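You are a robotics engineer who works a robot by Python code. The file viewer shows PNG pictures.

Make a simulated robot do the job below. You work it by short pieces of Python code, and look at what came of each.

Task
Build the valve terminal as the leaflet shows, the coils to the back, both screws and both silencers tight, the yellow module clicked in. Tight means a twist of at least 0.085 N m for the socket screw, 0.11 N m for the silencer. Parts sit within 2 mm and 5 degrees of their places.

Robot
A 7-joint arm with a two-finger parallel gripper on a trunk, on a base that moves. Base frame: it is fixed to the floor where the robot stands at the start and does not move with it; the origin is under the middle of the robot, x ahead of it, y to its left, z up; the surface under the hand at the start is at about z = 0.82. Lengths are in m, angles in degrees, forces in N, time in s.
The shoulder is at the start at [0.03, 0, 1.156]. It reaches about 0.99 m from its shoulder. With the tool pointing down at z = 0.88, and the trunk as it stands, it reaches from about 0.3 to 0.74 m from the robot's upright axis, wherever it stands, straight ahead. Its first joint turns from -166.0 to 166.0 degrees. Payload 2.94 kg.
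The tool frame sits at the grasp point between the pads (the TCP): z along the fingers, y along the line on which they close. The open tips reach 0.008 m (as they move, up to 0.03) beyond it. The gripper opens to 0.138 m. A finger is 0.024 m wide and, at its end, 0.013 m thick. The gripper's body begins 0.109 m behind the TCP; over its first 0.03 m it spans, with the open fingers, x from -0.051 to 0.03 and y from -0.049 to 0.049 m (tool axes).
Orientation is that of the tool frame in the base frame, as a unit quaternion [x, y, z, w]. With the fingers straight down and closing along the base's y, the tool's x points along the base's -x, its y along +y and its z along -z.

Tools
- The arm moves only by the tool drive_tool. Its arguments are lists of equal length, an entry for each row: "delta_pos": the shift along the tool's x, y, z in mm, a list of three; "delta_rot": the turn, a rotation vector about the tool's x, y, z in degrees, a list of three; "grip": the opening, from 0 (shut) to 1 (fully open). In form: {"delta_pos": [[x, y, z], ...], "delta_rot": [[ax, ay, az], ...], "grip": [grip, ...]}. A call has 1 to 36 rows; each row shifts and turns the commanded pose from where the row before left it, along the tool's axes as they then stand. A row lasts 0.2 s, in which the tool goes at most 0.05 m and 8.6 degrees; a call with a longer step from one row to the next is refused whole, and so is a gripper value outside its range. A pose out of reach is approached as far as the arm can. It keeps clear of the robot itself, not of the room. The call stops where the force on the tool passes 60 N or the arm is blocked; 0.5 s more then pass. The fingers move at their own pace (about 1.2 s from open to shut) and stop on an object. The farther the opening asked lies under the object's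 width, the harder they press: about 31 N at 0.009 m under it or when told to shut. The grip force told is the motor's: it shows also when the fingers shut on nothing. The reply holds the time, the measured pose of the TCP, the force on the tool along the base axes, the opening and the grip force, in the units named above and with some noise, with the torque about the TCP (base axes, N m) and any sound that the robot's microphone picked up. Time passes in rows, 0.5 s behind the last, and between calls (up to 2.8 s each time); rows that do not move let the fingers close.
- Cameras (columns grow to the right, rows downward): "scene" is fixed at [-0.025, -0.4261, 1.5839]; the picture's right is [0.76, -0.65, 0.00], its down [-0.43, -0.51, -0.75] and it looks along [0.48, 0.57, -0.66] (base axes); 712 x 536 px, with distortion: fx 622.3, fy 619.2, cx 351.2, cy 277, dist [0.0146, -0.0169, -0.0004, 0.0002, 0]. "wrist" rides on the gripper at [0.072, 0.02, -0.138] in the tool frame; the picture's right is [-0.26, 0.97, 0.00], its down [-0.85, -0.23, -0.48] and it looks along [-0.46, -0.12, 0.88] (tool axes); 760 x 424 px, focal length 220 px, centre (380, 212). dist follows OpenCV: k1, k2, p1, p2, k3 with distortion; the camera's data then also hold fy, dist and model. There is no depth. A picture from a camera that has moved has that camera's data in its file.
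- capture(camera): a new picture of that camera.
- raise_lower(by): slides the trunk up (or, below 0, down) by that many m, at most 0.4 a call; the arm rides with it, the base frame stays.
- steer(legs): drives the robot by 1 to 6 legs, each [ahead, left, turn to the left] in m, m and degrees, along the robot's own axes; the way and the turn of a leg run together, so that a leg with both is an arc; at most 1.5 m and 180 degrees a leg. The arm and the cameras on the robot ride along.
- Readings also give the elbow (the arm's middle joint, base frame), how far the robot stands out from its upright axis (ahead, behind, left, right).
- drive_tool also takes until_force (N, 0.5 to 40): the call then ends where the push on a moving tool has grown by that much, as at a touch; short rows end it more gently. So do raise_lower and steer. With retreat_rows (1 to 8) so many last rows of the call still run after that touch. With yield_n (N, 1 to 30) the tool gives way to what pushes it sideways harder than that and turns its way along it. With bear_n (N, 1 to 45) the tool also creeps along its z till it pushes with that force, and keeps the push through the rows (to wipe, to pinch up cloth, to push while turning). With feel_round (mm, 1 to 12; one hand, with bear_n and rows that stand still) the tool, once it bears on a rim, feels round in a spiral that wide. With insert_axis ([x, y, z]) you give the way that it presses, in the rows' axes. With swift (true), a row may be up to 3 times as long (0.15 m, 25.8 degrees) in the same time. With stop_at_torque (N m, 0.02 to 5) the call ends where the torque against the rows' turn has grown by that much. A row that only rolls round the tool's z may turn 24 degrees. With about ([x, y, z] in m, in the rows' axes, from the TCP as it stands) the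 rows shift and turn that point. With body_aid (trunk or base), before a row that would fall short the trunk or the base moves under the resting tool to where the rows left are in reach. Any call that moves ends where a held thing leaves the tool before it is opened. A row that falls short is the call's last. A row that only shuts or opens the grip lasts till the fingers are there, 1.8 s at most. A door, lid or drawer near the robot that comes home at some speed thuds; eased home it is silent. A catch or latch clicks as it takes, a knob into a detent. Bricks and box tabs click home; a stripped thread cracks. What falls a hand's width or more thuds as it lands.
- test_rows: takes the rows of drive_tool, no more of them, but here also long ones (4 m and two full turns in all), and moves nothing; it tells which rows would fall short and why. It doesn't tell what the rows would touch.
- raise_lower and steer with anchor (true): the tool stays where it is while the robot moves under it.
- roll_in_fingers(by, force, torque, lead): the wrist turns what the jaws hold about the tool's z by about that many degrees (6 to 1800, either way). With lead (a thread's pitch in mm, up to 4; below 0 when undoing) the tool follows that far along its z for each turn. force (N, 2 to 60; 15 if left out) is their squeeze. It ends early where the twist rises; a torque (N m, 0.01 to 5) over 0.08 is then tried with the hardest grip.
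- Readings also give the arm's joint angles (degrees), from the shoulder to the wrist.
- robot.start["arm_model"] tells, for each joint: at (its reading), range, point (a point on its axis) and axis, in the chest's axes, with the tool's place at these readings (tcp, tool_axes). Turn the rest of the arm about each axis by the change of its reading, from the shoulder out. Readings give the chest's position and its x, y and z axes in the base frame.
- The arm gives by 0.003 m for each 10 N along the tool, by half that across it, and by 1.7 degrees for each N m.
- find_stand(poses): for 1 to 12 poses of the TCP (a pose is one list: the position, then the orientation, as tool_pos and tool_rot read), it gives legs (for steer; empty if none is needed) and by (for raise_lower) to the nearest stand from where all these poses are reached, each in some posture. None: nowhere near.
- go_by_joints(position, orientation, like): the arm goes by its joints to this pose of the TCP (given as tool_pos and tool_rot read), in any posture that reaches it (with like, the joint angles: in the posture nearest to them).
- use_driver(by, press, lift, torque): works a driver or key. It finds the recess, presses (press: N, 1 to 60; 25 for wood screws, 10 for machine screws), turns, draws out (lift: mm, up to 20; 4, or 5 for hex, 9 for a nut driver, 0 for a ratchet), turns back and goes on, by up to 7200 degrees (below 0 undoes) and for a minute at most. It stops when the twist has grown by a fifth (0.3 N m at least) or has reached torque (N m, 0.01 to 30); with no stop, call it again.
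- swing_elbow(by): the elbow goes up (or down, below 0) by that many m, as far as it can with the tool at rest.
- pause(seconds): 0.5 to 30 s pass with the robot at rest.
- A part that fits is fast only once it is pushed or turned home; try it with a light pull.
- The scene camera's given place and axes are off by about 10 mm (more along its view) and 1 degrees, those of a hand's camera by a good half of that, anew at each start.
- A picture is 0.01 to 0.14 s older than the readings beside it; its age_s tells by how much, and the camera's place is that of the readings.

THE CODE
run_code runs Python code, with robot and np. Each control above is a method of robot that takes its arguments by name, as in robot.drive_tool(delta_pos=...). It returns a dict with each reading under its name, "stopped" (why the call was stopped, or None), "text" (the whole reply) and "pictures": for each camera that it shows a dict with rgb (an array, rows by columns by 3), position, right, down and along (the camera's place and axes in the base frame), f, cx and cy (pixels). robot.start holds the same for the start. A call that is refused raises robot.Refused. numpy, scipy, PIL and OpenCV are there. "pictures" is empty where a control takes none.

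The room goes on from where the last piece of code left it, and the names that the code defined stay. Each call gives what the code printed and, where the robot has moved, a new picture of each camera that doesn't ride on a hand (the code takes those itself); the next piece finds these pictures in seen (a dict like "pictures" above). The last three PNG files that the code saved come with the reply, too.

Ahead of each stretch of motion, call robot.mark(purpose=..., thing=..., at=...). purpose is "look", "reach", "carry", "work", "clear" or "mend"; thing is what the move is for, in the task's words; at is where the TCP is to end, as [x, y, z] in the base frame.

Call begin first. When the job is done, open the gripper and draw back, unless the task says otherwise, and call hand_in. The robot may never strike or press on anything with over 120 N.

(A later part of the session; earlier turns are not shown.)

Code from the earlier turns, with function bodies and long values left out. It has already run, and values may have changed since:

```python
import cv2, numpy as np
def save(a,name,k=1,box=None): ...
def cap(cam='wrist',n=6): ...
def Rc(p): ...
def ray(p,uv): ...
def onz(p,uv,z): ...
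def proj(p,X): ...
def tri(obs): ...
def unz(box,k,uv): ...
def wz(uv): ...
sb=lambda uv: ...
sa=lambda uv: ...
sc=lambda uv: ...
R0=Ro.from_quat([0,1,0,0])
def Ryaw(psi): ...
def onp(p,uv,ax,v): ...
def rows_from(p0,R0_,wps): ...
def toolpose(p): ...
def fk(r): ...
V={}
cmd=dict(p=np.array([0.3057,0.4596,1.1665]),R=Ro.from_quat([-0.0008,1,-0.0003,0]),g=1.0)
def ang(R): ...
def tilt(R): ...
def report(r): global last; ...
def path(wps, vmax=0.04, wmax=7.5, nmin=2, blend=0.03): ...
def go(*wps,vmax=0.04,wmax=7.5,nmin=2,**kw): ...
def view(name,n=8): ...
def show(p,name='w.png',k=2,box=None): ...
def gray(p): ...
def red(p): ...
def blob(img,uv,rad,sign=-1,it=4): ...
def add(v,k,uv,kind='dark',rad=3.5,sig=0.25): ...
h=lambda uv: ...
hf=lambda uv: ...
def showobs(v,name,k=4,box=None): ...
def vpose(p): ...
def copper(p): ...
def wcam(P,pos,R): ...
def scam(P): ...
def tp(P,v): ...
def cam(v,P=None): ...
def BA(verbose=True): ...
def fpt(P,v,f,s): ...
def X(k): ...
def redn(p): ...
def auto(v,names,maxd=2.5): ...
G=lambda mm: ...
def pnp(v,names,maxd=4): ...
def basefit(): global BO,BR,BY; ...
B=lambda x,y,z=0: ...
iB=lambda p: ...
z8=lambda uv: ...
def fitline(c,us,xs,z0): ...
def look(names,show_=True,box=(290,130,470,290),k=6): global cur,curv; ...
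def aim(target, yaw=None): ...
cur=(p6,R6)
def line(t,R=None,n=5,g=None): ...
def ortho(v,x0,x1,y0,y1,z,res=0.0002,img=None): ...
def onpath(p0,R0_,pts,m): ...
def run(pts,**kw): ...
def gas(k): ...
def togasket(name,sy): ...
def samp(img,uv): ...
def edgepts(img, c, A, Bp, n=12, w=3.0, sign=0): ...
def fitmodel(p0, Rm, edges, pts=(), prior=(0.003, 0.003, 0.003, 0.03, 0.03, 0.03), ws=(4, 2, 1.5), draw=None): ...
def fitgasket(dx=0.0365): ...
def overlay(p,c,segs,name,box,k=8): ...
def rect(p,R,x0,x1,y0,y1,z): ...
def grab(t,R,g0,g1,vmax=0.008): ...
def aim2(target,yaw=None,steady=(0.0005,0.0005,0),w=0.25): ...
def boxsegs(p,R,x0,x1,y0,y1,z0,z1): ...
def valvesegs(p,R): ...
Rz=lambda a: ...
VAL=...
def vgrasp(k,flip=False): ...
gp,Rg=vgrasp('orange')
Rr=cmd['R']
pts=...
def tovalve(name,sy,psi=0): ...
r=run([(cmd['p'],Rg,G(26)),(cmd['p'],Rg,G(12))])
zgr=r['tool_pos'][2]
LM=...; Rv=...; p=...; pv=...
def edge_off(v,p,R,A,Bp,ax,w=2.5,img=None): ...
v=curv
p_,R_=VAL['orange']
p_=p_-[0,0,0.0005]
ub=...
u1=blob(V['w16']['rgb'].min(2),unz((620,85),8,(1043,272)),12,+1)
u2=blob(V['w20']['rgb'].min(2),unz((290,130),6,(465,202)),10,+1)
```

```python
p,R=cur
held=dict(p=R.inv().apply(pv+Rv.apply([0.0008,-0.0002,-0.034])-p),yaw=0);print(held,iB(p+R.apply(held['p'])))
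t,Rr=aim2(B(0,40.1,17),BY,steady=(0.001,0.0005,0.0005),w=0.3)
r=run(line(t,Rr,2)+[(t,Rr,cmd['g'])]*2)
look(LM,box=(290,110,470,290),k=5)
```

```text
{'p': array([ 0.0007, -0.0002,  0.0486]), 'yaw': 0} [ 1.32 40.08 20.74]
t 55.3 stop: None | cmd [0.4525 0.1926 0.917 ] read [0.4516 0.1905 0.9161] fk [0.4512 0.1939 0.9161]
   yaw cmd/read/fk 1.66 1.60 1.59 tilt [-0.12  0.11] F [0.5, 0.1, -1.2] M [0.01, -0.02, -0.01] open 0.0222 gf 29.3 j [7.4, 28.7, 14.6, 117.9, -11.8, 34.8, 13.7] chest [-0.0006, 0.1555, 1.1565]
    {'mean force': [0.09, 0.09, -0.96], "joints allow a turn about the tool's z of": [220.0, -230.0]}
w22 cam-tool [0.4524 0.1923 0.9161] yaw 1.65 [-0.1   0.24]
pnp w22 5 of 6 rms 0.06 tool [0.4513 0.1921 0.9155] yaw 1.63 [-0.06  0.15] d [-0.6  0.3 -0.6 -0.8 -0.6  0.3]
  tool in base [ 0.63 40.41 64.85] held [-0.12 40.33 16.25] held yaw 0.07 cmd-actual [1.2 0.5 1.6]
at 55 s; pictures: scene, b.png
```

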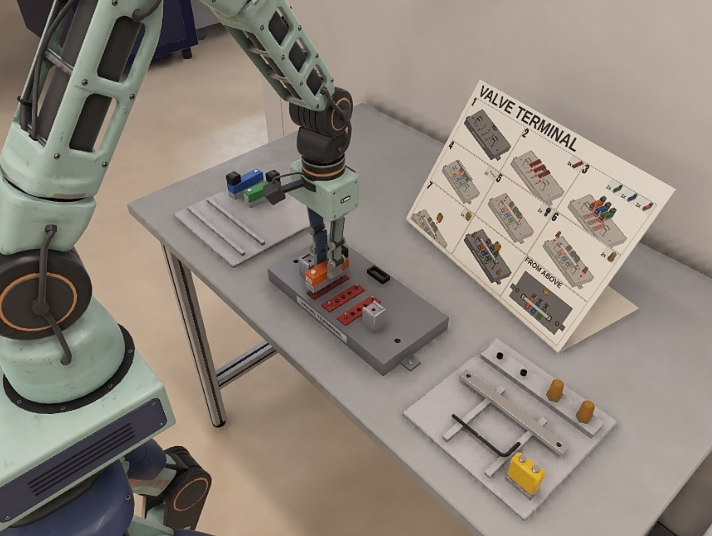

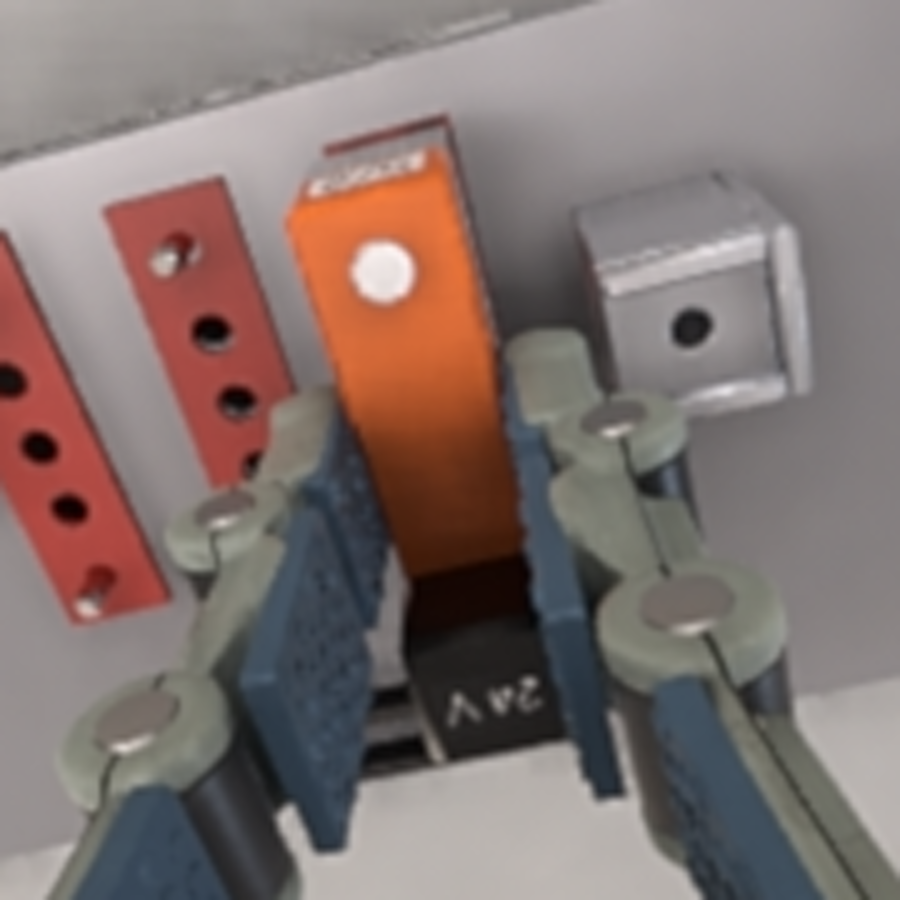

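```python
t,Rr=aim(B(-0.05,40.15,-1))
r=run(line(t,Rr,7),until_force=7)
look(LM,box=(290,110,470,290),k=5)
```

```text
t 57.5 stop: stopped in row 7: the force on the tool changed by as much as was asked; the commanded pose now lies on the row's line, as far along as the tool got | cmd [0.4525 0.1924 0.9016] read [0.4518 0.1943 0.9009] fk [0.4513 0.1942 0.9025]
   yaw cmd/read/fk 1.66 1.60 1.67 tilt [-0.12  0.11] F [0.2, -1.6, 0.9] M [-0.03, 0.04, 0.0] open 0.0222 gf 28.8 j [6.6, 30.4, 13.8, 118.1, -12.6, 32.8, 14.4] chest [-0.0007, 0.1554, 1.1565]
    {"joints allow a turn about the tool's z of": [220.0, -230.0], 'stopped in row 7': "the force on the tool changed by as much as was asked; the commanded pose now lies on the row's line, as far along as the tool got"}
w23 cam-tool [0.4514 0.1936 0.9021] yaw 1.59 [-0.02  0.11]
pnp w23 5 of 6 rms 0.02 tool [0.4512 0.1925 0.9016] yaw 1.63 [-0.01  0.08] d [-0.4 -1.5 -0.1 -0.7 -0.4  0. ]
  tool in base [ 0.55 40.78 50.97] held [-0.16 40.65  2.37] held yaw 0.07 cmd-actual [ 1.4 -0.1  0. ]
at 57 s; pictures: scene, b.png
```

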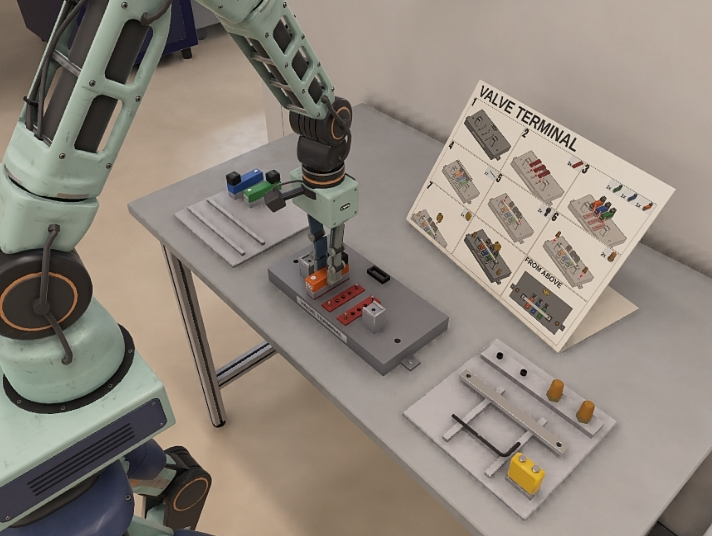

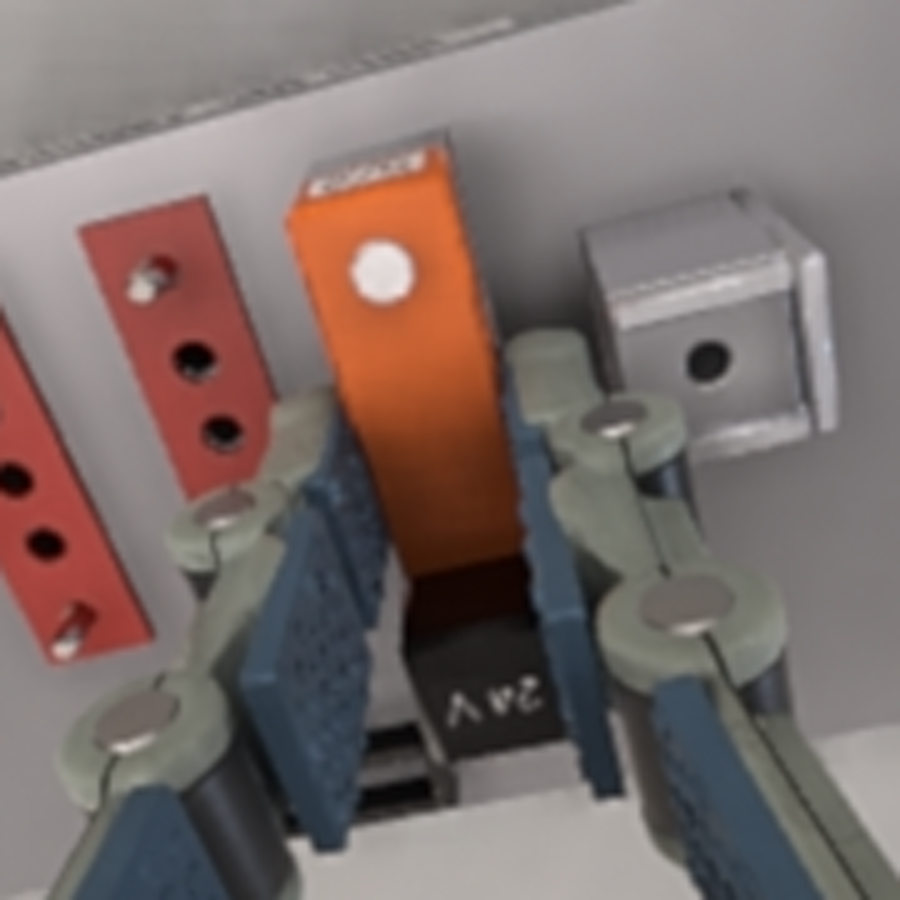

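```python
def tonext(prev,k):
    global held,gp,Rg
    gp,Rg=vgrasp(k,k=='blue')
    p=cmd['p'].copy();Rr=cmd['R']
    robot.mark(purpose='clear',thing=prev+' valve',at=p.tolist())
    r=run([(p,Rr,G(25.5))])
    robot.mark(purpose='reach',thing=k+' valve',at=gp.tolist())
    held=dict(p=np.zeros(3),yaw=0)
    pts=path([(p+[0,0,0.035],Rr,G(25.5)),(p+[0.004,0.025,0.058],Rr,G(28)),(gp+[-0.006,-0.045,0.068],Rg,G(34)),(gp+[-0.001,-0.003,0.04],Rg,G(34)),(gp+[0,0,0.008],Rg,G(34))],vmax=0.034)
    r=run(pts+[(gp+[0,0,0.002],Rg,G(34)),(gp,Rg,G(34))])
tonext('orange','green')
look('gbtn bbtn silL postL'.split())
overlay(V[curv],cam(curv),valvesegs(*VAL['green']),'b.png',(290,130,470,310),5)
```

```text
t 58.1 stop: None | cmd [0.4525 0.1924 0.9016] read [0.4516 0.1945 0.901 ] fk [0.4513 0.1941 0.9025]
   yaw cmd/read/fk 1.66 1.60 1.57 tilt [-0.12  0.11] F [1.0, -1.2, 0.4] M [-0.01, -0.04, 0.02] open 0.0254 gf 0.1 j [6.6, 30.4, 13.8, 118.1, -12.6, 32.8, 14.5] chest [-0.0007, 0.1553, 1.1565]
    {'mean force': [0.1, -1.38, 0.37], "joints allow a turn about the tool's z of": [220.0, -230.0]}
t 61.7 stop: None | cmd [0.5321 0.5087 0.8777] read [0.5333 0.5095 0.8769] fk [0.5323 0.5096 0.8772]
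   yaw cmd/read/fk -2.00 -2.06 -2.02 tilt [ 0.23 -0.  ] F [-0.5, 0.3, -0.2] M [-0.01, 0.01, 0.01] open 0.0344 gf 0.1 j [-27.8, 55.9, 12.7, 72.0, -13.3, 53.4, 45.1] chest [-0.0007, 0.1555, 1.1565]
    {"joints allow a turn about the tool's z of": [160.0, -240.0]}
w24 cam-tool [0.5322 0.5091 0.8775] yaw -2.01 [0.21 0.02]
pnp w24 3 of 4 rms 0.39 tool [0.5324 0.5087 0.8771] yaw -2.01 [0.23 0.04] d [-0.3 -0.7 -0.1  0.9 -0.3  0.4]
  tool in base [ 90.35 354.62  26.51] held [ 90.35 354.62  26.51] held yaw -3.57 cmd-actual [-0.3  0.1  0.6]
at 62 s; pictures: scene, b.png
```

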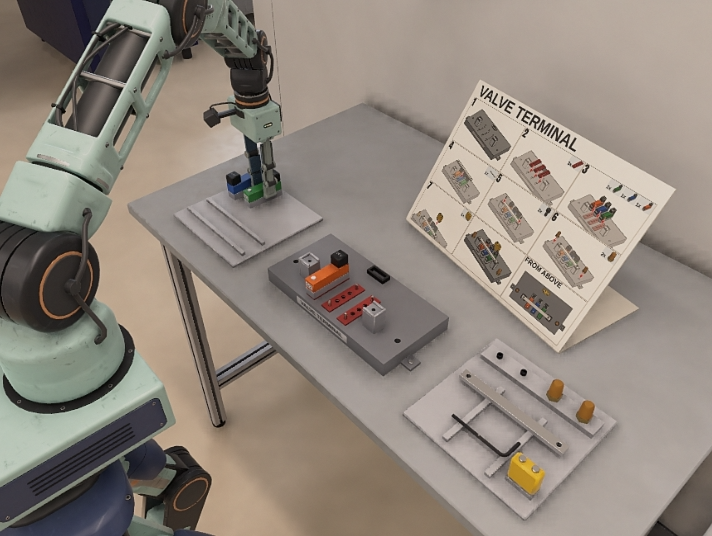

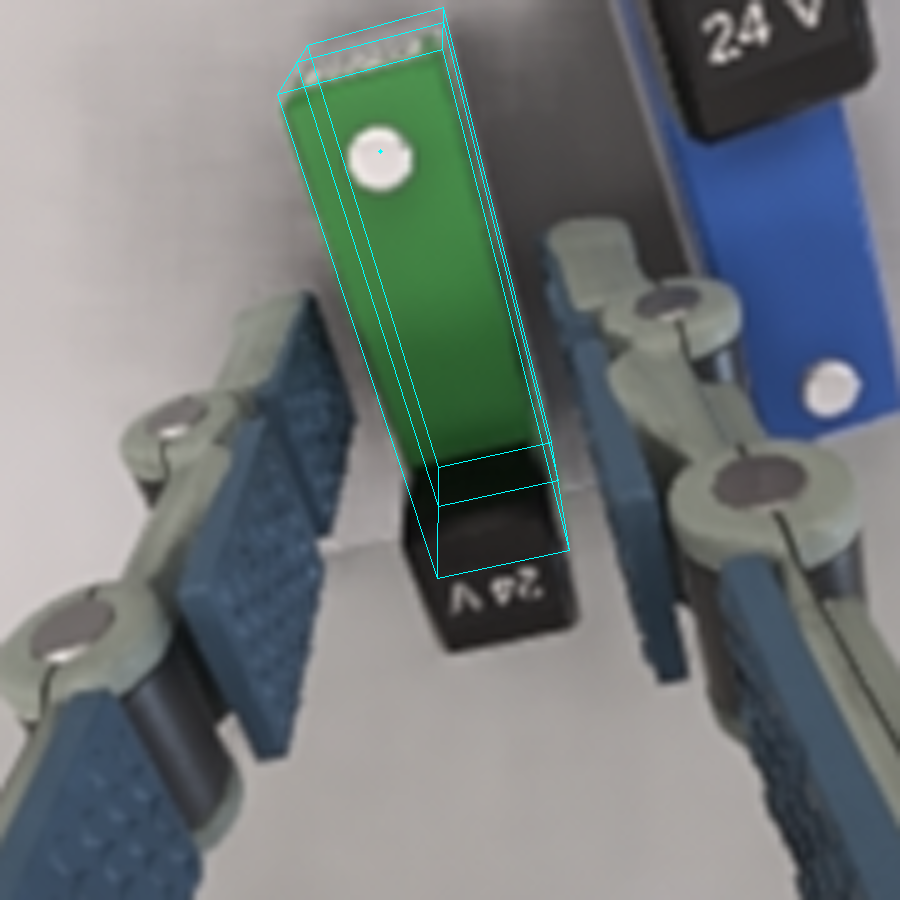

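```python
def tovalve(name,sy,psi=0):
    t=cmd['p'].copy();Rg=cmd['R'];g=cmd['g'];Rb=Ryaw(BY+0.1+psi)
    tt=B(2,sy,49+21)+[0.001,0.0003,0]
    robot.mark(purpose='carry',thing=name,at=(B(2,sy,51)).tolist())
    pts=path([(t+[0,0,0.045],Rg,g),(t+[-0.008,-0.03,0.09],Rg,g),([0.485,0.30,0.982],Rb,g),(tt+[0.002,0.035,0.06],Rb,g),(tt+[0,0.002,0.032],Rb,g),(tt,Rb,g)],vmax=0.032)
    return run(pts+[pts[-1]]*2)
def fitvalve(zgr):
    global pv,Rv,held
    p,R=cur;pv=p+R.apply([0.002,0,zgr-0.862]);Rv=R*R0.inv();v=curv;c=cam(v)
    ub=blob(V[v]['rgb'].min(2),proj(c,pv+Rv.apply([-.03,0,.0033]))[0],10,+1,8)
    b=Rv.inv().apply(onz(c,ub,(pv+Rv.apply([-.03,0,.0033]))[2])-pv)*1000;print('btn',b)
    sat=V[v]['rgb'].max(2)-V[v]['rgb'].min(2)
    print('front bottom',edge_off(v,pv,Rv,(b[0]-10,-6,-34),(b[0]-10,8,-34),0,w=1.5))
    print('side -y',edge_off(v,pv,Rv,(-36,-11,-0.5),(-16,-11,-0.5),1,img=sat))
    print('side +y',edge_off(v,pv,Rv,(-36,11,-1),(-16,11,-1),1,img=sat))
    held=dict(p=R.inv().apply(pv+Rv.apply([(b[0]+30)/1000,-0.0002,-0.034])-p),yaw=np.degrees((-0.2-b[1])/32));print(held,iB(p+R.apply(held['p'])))
r=run([(cmd['p'],Rg,G(26)),(cmd['p'],Rg,G(12))])
zgr=(r['tool_pos'][2]+fk(r)[0][2]+cur[0][2])/3-0.0002
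if r['gripper_force']>5 and r['opening']>0.018:
    tovalve('green valve',-40)
    look(LM,box=(290,110,470,290),k=5);fitvalve(zgr)
```

```text
t 62.6 stop: None | cmd [0.5321 0.5087 0.8777] read [0.5333 0.5096 0.8769] fk [0.5319 0.5096 0.8767]
   yaw cmd/read/fk -2.00 -2.06 -2.00 tilt [ 0.23 -0.  ] F [-0.5, -0.5, 0.3] M [0.01, 0.0, 0.0] open 0.0218 gf 27.7 j [-27.8, 55.9, 12.7, 72.1, -13.3, 53.3, 45.1] chest [-0.0007, 0.1555, 1.1565]
    {'mean force': [-0.03, 0.0, 0.21], "joints allow a turn about the tool's z of": [160.0, -240.0]}
t 66.8 stop: None | cmd [0.4558 0.1121 0.9206] read [0.4564 0.1143 0.9205] fk [0.4559 0.1143 0.9218]
   yaw cmd/read/fk 1.66 1.49 1.45 tilt [-0.23 -0.23] F [0.5, 0.2, -1.7] M [-0.01, -0.01, -0.03] open 0.0218 gf 27.5 j [14.6, 28.2, 10.8, 116.8, -9.0, 35.8, 0.9] chest [-0.0007, 0.1555, 1.1567]
    {'mean force': [0.16, 0.2, -1.76], "joints allow a turn about the tool's z of": [230.0, -220.0]}
w25 cam-tool [0.4553 0.1131 0.922 ] yaw 1.45 [-0.12 -0.16]
pnp w25 6 of 6 rms 0.07 tool [0.4554 0.1127 0.9208] yaw 1.48 [-0.13 -0.24] d [-0.4 -1.2 -0.6 -0.9 -0.   0.2]
  tool in base [  2.64 -39.13  70.21] held [  2.64 -39.13  70.21] held yaw -0.08 cmd-actual [ 0.4 -0.6 -0.2]
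btn [-30.3355  -0.3803   3.2976]
front bottom [-40.5 -40.5 -40.4 -40.5 -40.4 -40.5 -40.4 -40.5 -40.5 -40.5 -40.5 -40.4]
side -y [-11.3 -11.2 -11.3 -11.5 -11.5 -11.7 -11.6 -11.7 -11.8 -11.8 -11.7 -11.7]
side +y [10.8 10.7 10.9 11.  10.9 10.8 10.9 10.8 10.8 10.7 10.6 10.6]
{'p': array([ 0.0023, -0.0002,  0.0487]), 'yaw': np.float64(0.3227606467076688)} [  0.19 -39.53  21.5 ]
at 67 s; pictures: scene, b.png
```

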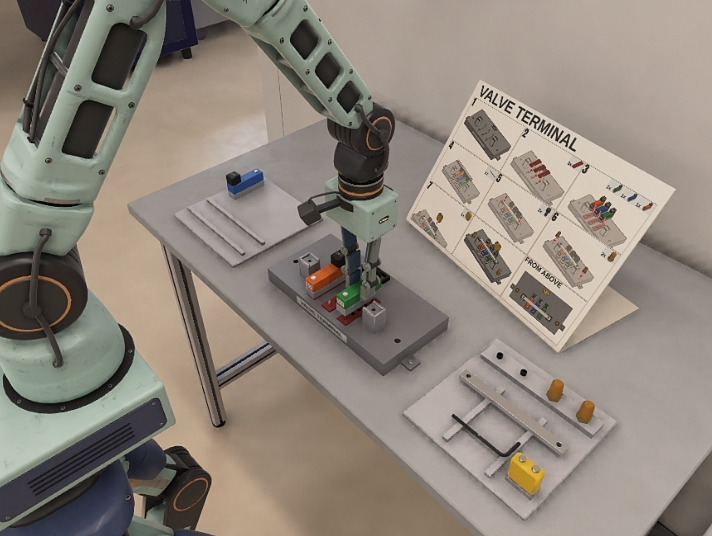

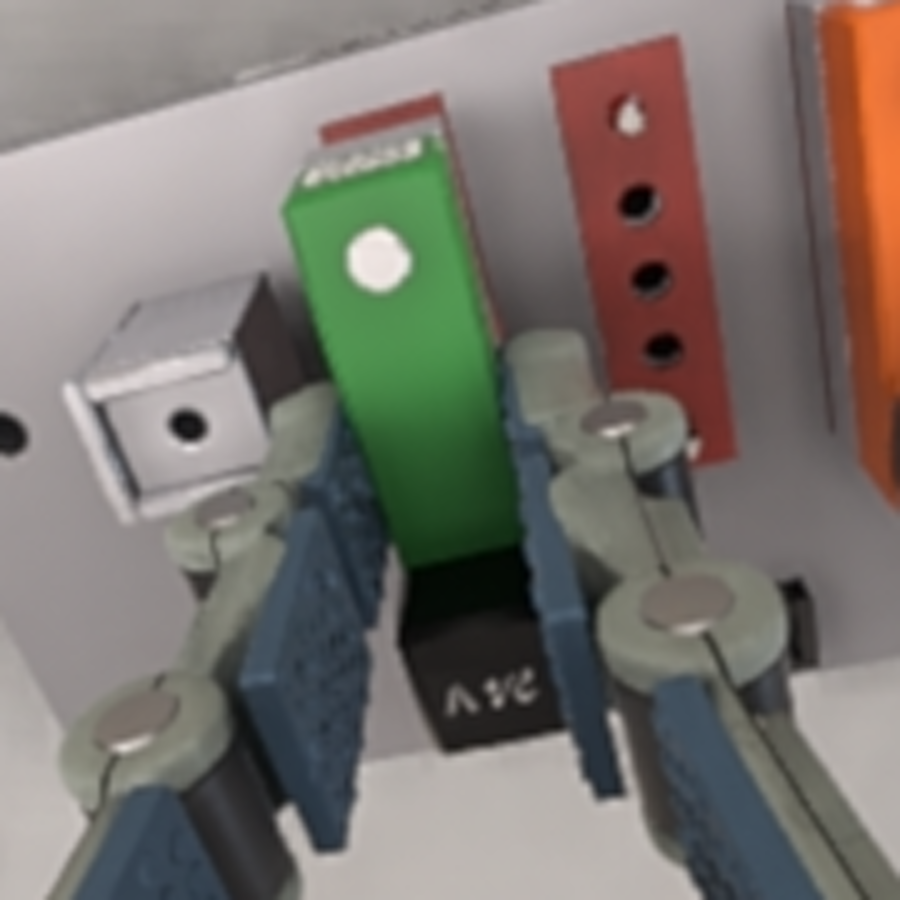

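```python
held['yaw']=0.15
t,Rr=aim(B(0,-39.9,-1))
pts=line(t,Rr,8);pts=[(np.r_[t[:2],q[2]],Q,g) for q,Q,g in pts]
r=run(pts,until_force=7)
look(LM,box=(290,110,470,290),k=5)
```

```text
t 69.0 stop: stopped in row 8: the force on the tool changed by as much as was asked; the commanded pose now lies on the row's line, as far along as the tool got | cmd [0.4556 0.1117 0.9021] read [0.4548 0.1125 0.902 ] fk [0.4545 0.1138 0.9023]
   yaw cmd/read/fk 1.66 1.38 1.49 tilt [ 0.12 -0.23] F [0.4, 0.1, 0.6] M [0.0, -0.03, -0.04] open 0.0218 gf 27.9 j [14.0, 30.4, 10.0, 117.5, -9.7, 32.7, 1.4] chest [-0.0007, 0.1554, 1.1566]
    {"joints allow a turn about the tool's z of": [230.0, -220.0], 'stopped in row 8': "the force on the tool changed by as much as was asked; the commanded pose now lies on the row's line, as far along as the tool got"}
w26 cam-tool [0.4551 0.1116 0.9018] yaw 1.46 [ 0.13 -0.18]
pnp w26 5 of 6 rms 0.05 tool [0.4547 0.1126 0.9018] yaw 1.45 [ 0.13 -0.23] d [-0.2  0.2 -0.2 -0.5 -0.1  0.2]
  tool in base [  1.9  -39.23  51.2 ] held [ -0.33 -39.62   2.48] held yaw 0.04 cmd-actual [ 0.9 -0.8  0.3]
at 69 s; pictures: scene, b.png
```

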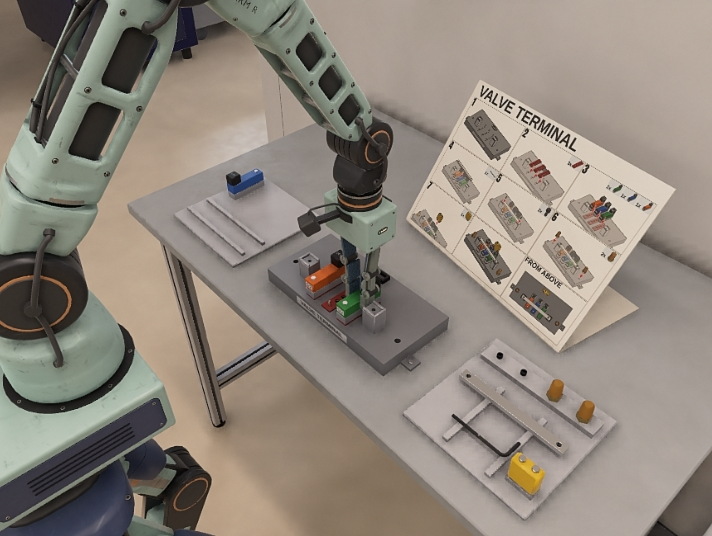

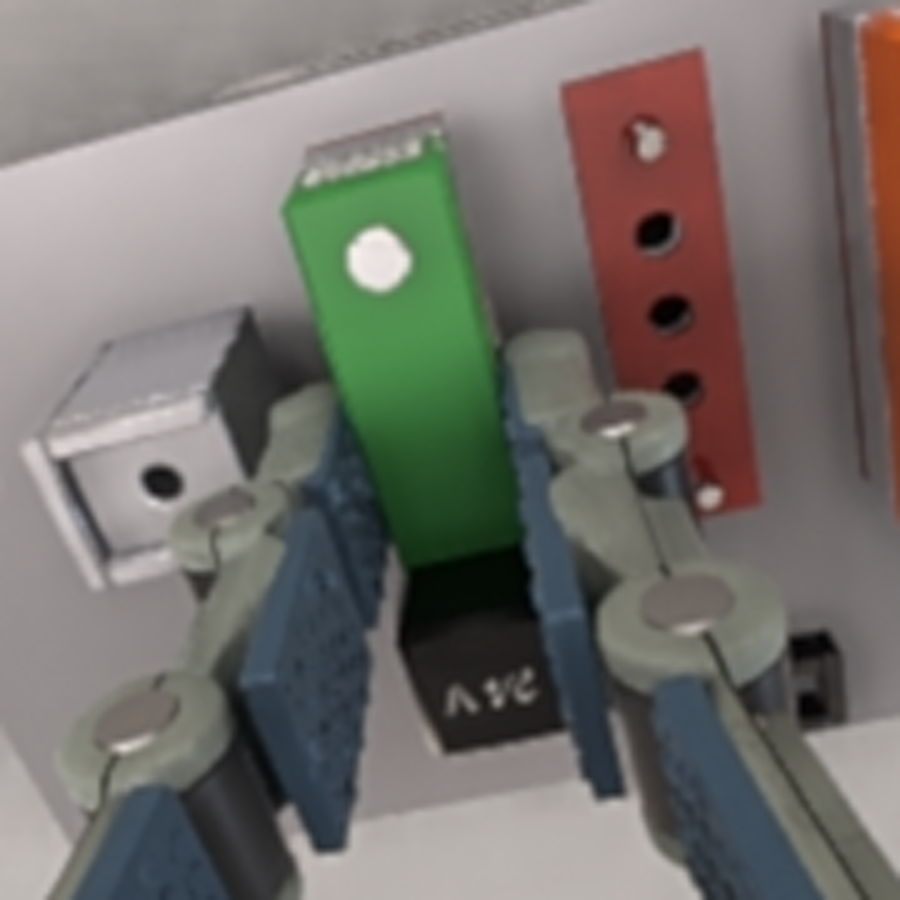

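```python
print('leaflet',onz(cam('s'),(406,220),0.823),onz(cam('s'),(559,352),0.823))
pb,Rb_=VAL['blue'];gp=pb+Rb_.apply([0.002,0,0])+[0.0005,0,0];gp[2]=0.8777;Rg=Ryaw(185.5)
p=cmd['p'].copy();Rr=cmd['R']
robot.mark(purpose='clear',thing='green valve',at=p.tolist())
r=run([(p,Rr,G(25.5))])
held=dict(p=np.zeros(3),yaw=0)
pts=path([(p+[0,0,0.036],Rr,G(25.5)),(p+[0.003,0.02,0.06],Ryaw(9),G(28)),([0.487,0.33,0.965],Ryaw(92),G(32)),(gp+[-0.003,-0.018,0.062],Ryaw(177),G(36)),(gp+[0,-0.001,0.038],Rg,G(36)),(gp+[0,0,0.008],Rg,G(36))],vmax=0.034,wmax=8.5)
pts+=[(gp+[0,0,0.002],Rg,G(36)),(gp,Rg,G(36))];print(len(pts))
tr=robot.test_rows(**rows_from(cmd['p'],cmd['R'],pts));print(tr['text'])
if 'every row' in tr['text']:
    robot.mark(purpose='reach',thing='blue valve',at=gp.tolist())
    r=run(pts)
    look('bbtn silL postL'.split());show(V[curv])
    overlay(V[curv],cam(curv),valvesegs(*VAL['blue']),'b.png',(290,130,470,310),5)
```

```text
leaflet [0.711  0.2632 0.823 ] [ 0.6529 -0.1507  0.823 ]
t 69.8 stop: None | cmd [0.4556 0.1117 0.9021] read [0.4547 0.1131 0.9024] fk [0.4545 0.1144 0.9029]
   yaw cmd/read/fk 1.66 1.38 1.41 tilt [ 0.12 -0.11] F [0.1, 1.7, -0.6] M [-0.02, -0.04, 0.01] open 0.0252 gf 0.1 j [14.1, 30.3, 10.1, 117.6, -9.6, 32.6, 1.4] chest [-0.0007, 0.1556, 1.1567]
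    {'mean force': [0.18, 1.06, 0.2], "joints allow a turn about the tool's z of": [230.0, -220.0]}
28
every row is in reach
t 75.6 stop: None | cmd [0.5195 0.5585 0.8777] read [0.5198 0.5588 0.8773] fk [0.5194 0.56   0.8785]
   yaw cmd/read/fk -174.50 -174.61 -174.63 tilt [0.1  0.23] F [-0.5, 0.3, -0.3] M [-0.01, 0.01, 0.02] open 0.0342 gf 0.0 j [-16.7, 67.2, 46.4, 65.3, -47.1, 65.2, -122.3] chest [-0.0006, 0.1553, 1.1571]
    {"joints allow a turn about the tool's z of": [340.0, -50.0]}
w27 cam-tool [0.5202 0.5577 0.8776] yaw -174.63 [0.14 0.22]
pnp w27 2 of 3 rms 0.05 tool [0.5205 0.5582 0.8774] yaw -174.74 [0.08 0.21] d [ 0.6 -0.4 -0.3 -0.6  0.1 -2. ]
  tool in base [ 79.79 404.49  26.78] held [ 79.79 404.49  26.78] held yaw -176.30 cmd-actual [-1.   0.3  0.3]
at 76 s; pictures: scene, w.png, b.png
```

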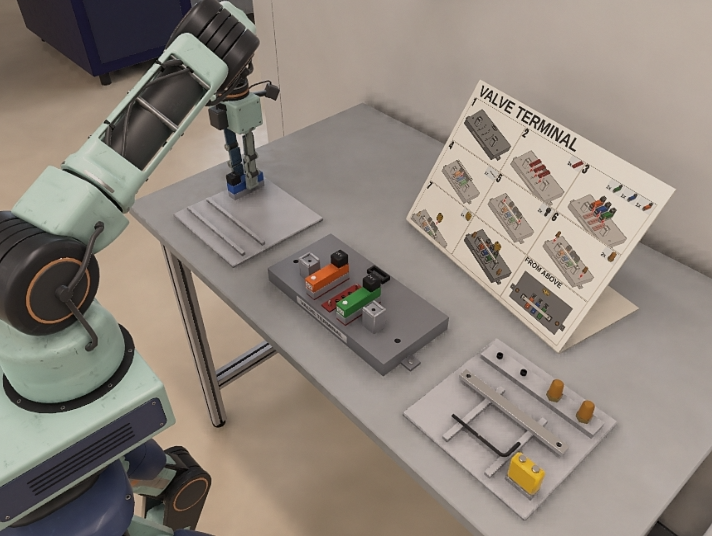

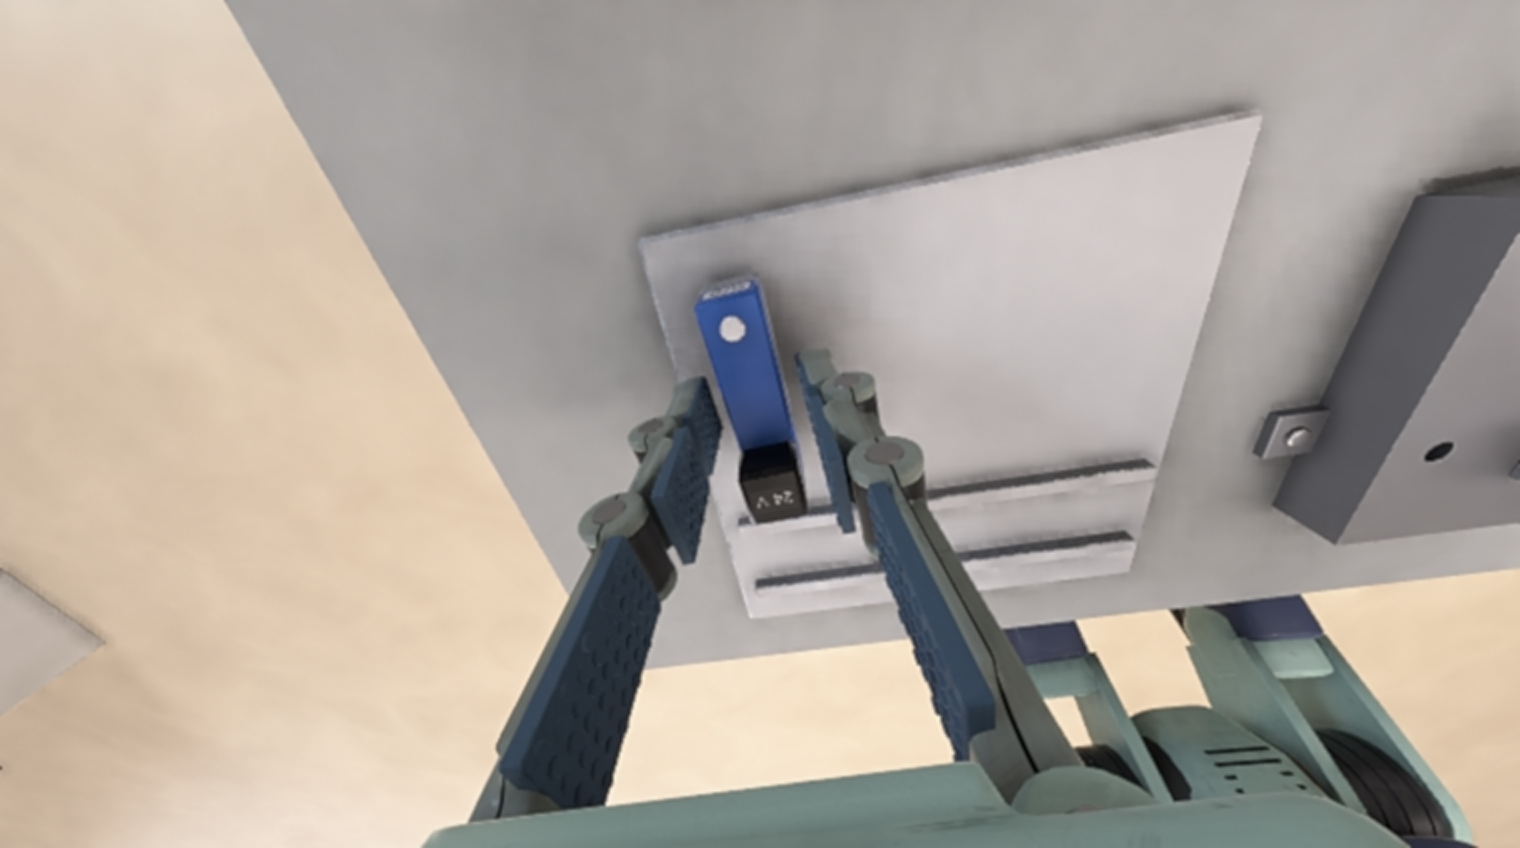

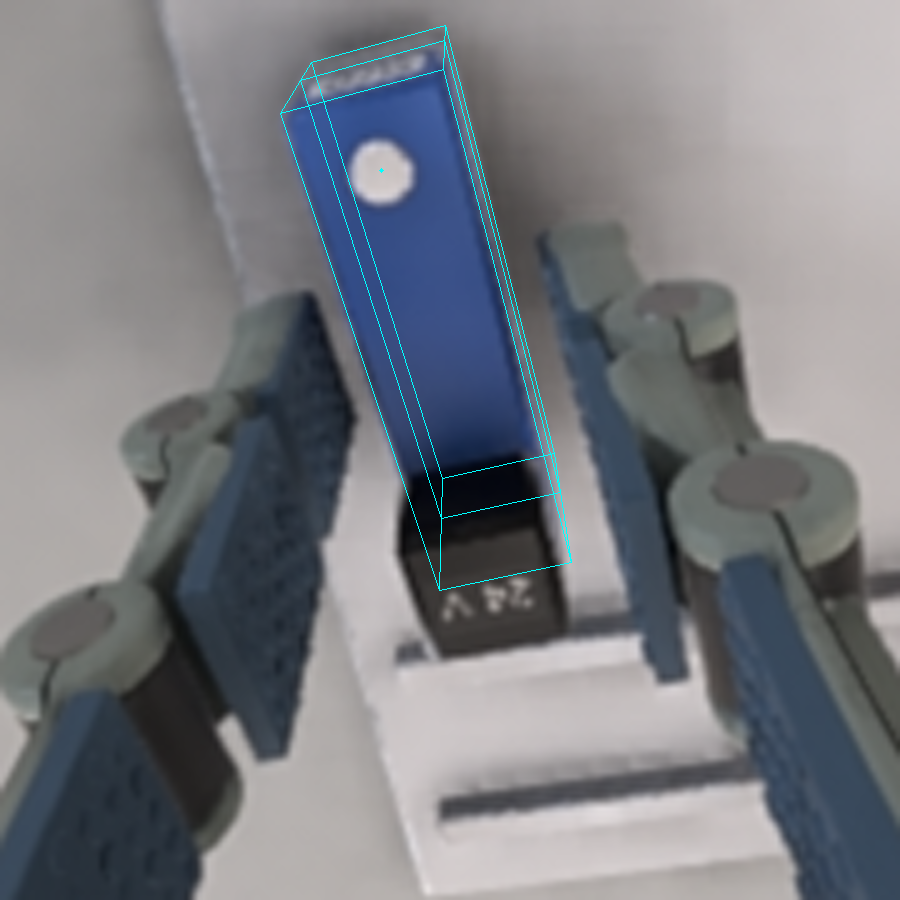

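```python
t=cmd['p']+[0,0.0005,0];Rg=Ryaw(184.7)
r=run([(t,Rg,G(27)),(t,Rg,G(26)),(t,Rg,G(12))])
zgr=(r['tool_pos'][2]+fk(r)[0][2]+cur[0][2])/3-0.0003
if r['gripper_force']>5 and r['opening']>0.018:
    g=cmd['g'];Rb=Ryaw(BY+0.1);tt=B(1,0,49.5+21)+[0.001,0,0]
    robot.mark(purpose='carry',thing='blue valve',at=B(1,0,51).tolist())
    pts=path([(t+[0,0,0.03],Rg,g),(t+[-0.008,-0.03,0.08],Ryaw(165),g),([0.485,0.35,0.982],Ryaw(85),g),(tt+[0.002,0.028,0.062],Ryaw(8),g),(tt+[0,0.001,0.042],Rb,g),(tt,Rb,g)],vmax=0.028,wmax=8.4)
    r=run(pts+[pts[-1]]*2)
    look(LM,box=(290,110,470,290),k=5);fitvalve(zgr)
```

```text
t 76.5 stop: None | cmd [0.5195 0.559  0.8777] read [0.519 0.56  0.877] fk [0.519  0.56   0.8784]
   yaw cmd/read/fk -175.30 -175.53 -175.59 tilt [-0.01  0.23] F [0.2, 0.0, -0.1] M [-0.02, 0.01, -0.01] open 0.0219 gf 28.1 j [-16.8, 67.1, 46.2, 65.4, -47.0, 65.1, -121.3] chest [-0.0007, 0.1554, 1.1571]
    {'mean force': [0.19, -0.15, -0.48], "joints allow a turn about the tool's z of": [340.0, -50.0]}
t 82.5 stop: None | cmd [0.4537 0.1518 0.9211] read [0.4539 0.1526 0.9208] fk [0.4531 0.1548 0.9218]
   yaw cmd/read/fk 1.66 1.49 1.62 tilt [ 0.   -0.23] F [0.5, 0.4, -1.2] M [0.04, 0.0, -0.04] open 0.0219 gf 27.8 j [9.3, 27.6, 10.9, 117.8, -9.0, 35.4, 6.2] chest [-0.0004, 0.1554, 1.1562]
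    {'mean force': [0.43, -0.06, -1.16], "joints allow a turn about the tool's z of": [230.0, -220.0]}
w28 cam-tool [0.4524 0.1528 0.9209] yaw 1.58 [ 0.06 -0.25]
pnp w28 6 of 6 rms 0.05 tool [0.4533 0.1528 0.9209] yaw 1.53 [ 0.02 -0.21] d [ 0.1 -0.3 -0.1  0.1 -0.2 -0.6]
  tool in base [ 1.57  1.07 70.29] held [ 1.57  1.07 70.29] held yaw -0.03 cmd-actual [ 0.5 -1.1  0.2]
btn [-29.1822  -0.4522   3.2981]
front bottom [-39.1 -39.  -39.1 -39.  -39.  -39.  -39.1 -39.1 -39.  -39.1 -39.  -39.1]
side -y [-11.6 -11.6 -11.6 -11.7 -11.6 -11.7 -11.7 -11.8 -11.8 -11.8 -11.8 -11.8]
side +y [10.9 10.8 10.8 10.7 10.8 10.9 10.9 10.8 10.8 10.7 10.7 10.8]
{'p': array([ 0.0012, -0.0002,  0.0493]), 'yaw': np.float64(0.4515132734311766)} [ 0.4   0.69 21.  ]
at 83 s; pictures: scene, b.png
```

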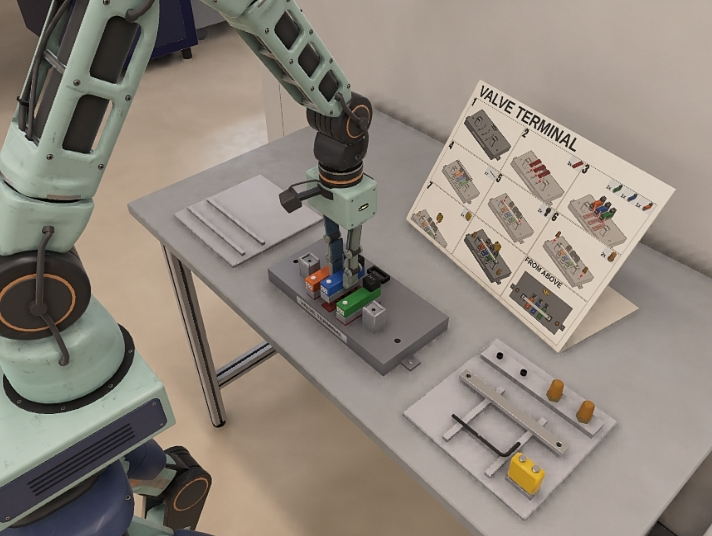

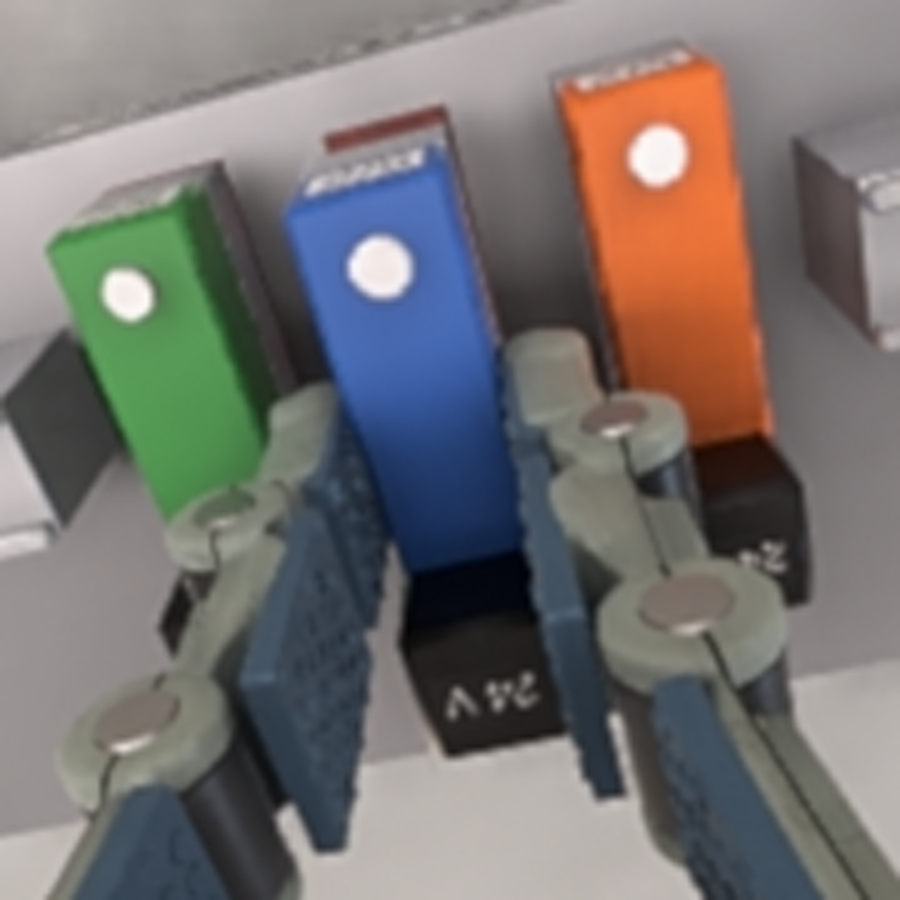

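```python
held['yaw']=0.15
t,Rr=aim(B(0.05,0.1,-1))
pts=line(t,Rr,8);pts=[(np.r_[t[:2],q[2]],Q,g) for q,Q,g in pts]
r=run(pts,until_force=7)
look(LM,False)
save(V[curv]['rgb'],'b.png',6,(0,140,260,350))
save(np.hstack([ortho(curv,0.40,0.60,-0.29,-0.06,0.844,0.0003),ortho('s',0.40,0.60,-0.29,-0.06,0.844,0.0003)]),'a.png')
```

```text
t 84.7 stop: stopped in row 8: the force on the tool changed by as much as was asked; the commanded pose now lies on the row's line, as far along as the tool got | cmd [0.4534 0.1512 0.903 ] read [0.4534 0.1525 0.9025] fk [0.4528 0.1535 0.9036]
   yaw cmd/read/fk 1.66 1.49 1.46 tilt [ 0.   -0.23] F [0.5, -0.2, -1.3] M [-0.03, -0.03, 0.04] open 0.0219 gf 28.1 j [8.8, 29.8, 10.1, 118.2, -9.6, 32.7, 6.7] chest [-0.0004, 0.1554, 1.1561]
    {"joints allow a turn about the tool's z of": [230.0, -220.0], 'stopped in row 8': "the force on the tool changed by as much as was asked; the commanded pose now lies on the row's line, as far along as the tool got"}
w29 cam-tool [0.4509 0.152  0.9025] yaw 1.51 [-0.01 -0.15]
pnp w29 5 of 6 rms 0.03 tool [0.4524 0.1522 0.9029] yaw 1.52 [ 0.01 -0.22] d [ 0.1 -0.3  0.2 -0.6 -0.   0.6]
  tool in base [ 0.69  0.41 52.3 ] held [-0.48  0.02  3.01] held yaw 0.11 cmd-actual [ 1.  -1.   0.1]
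at 85 s; pictures: scene, b.png, a.png
```

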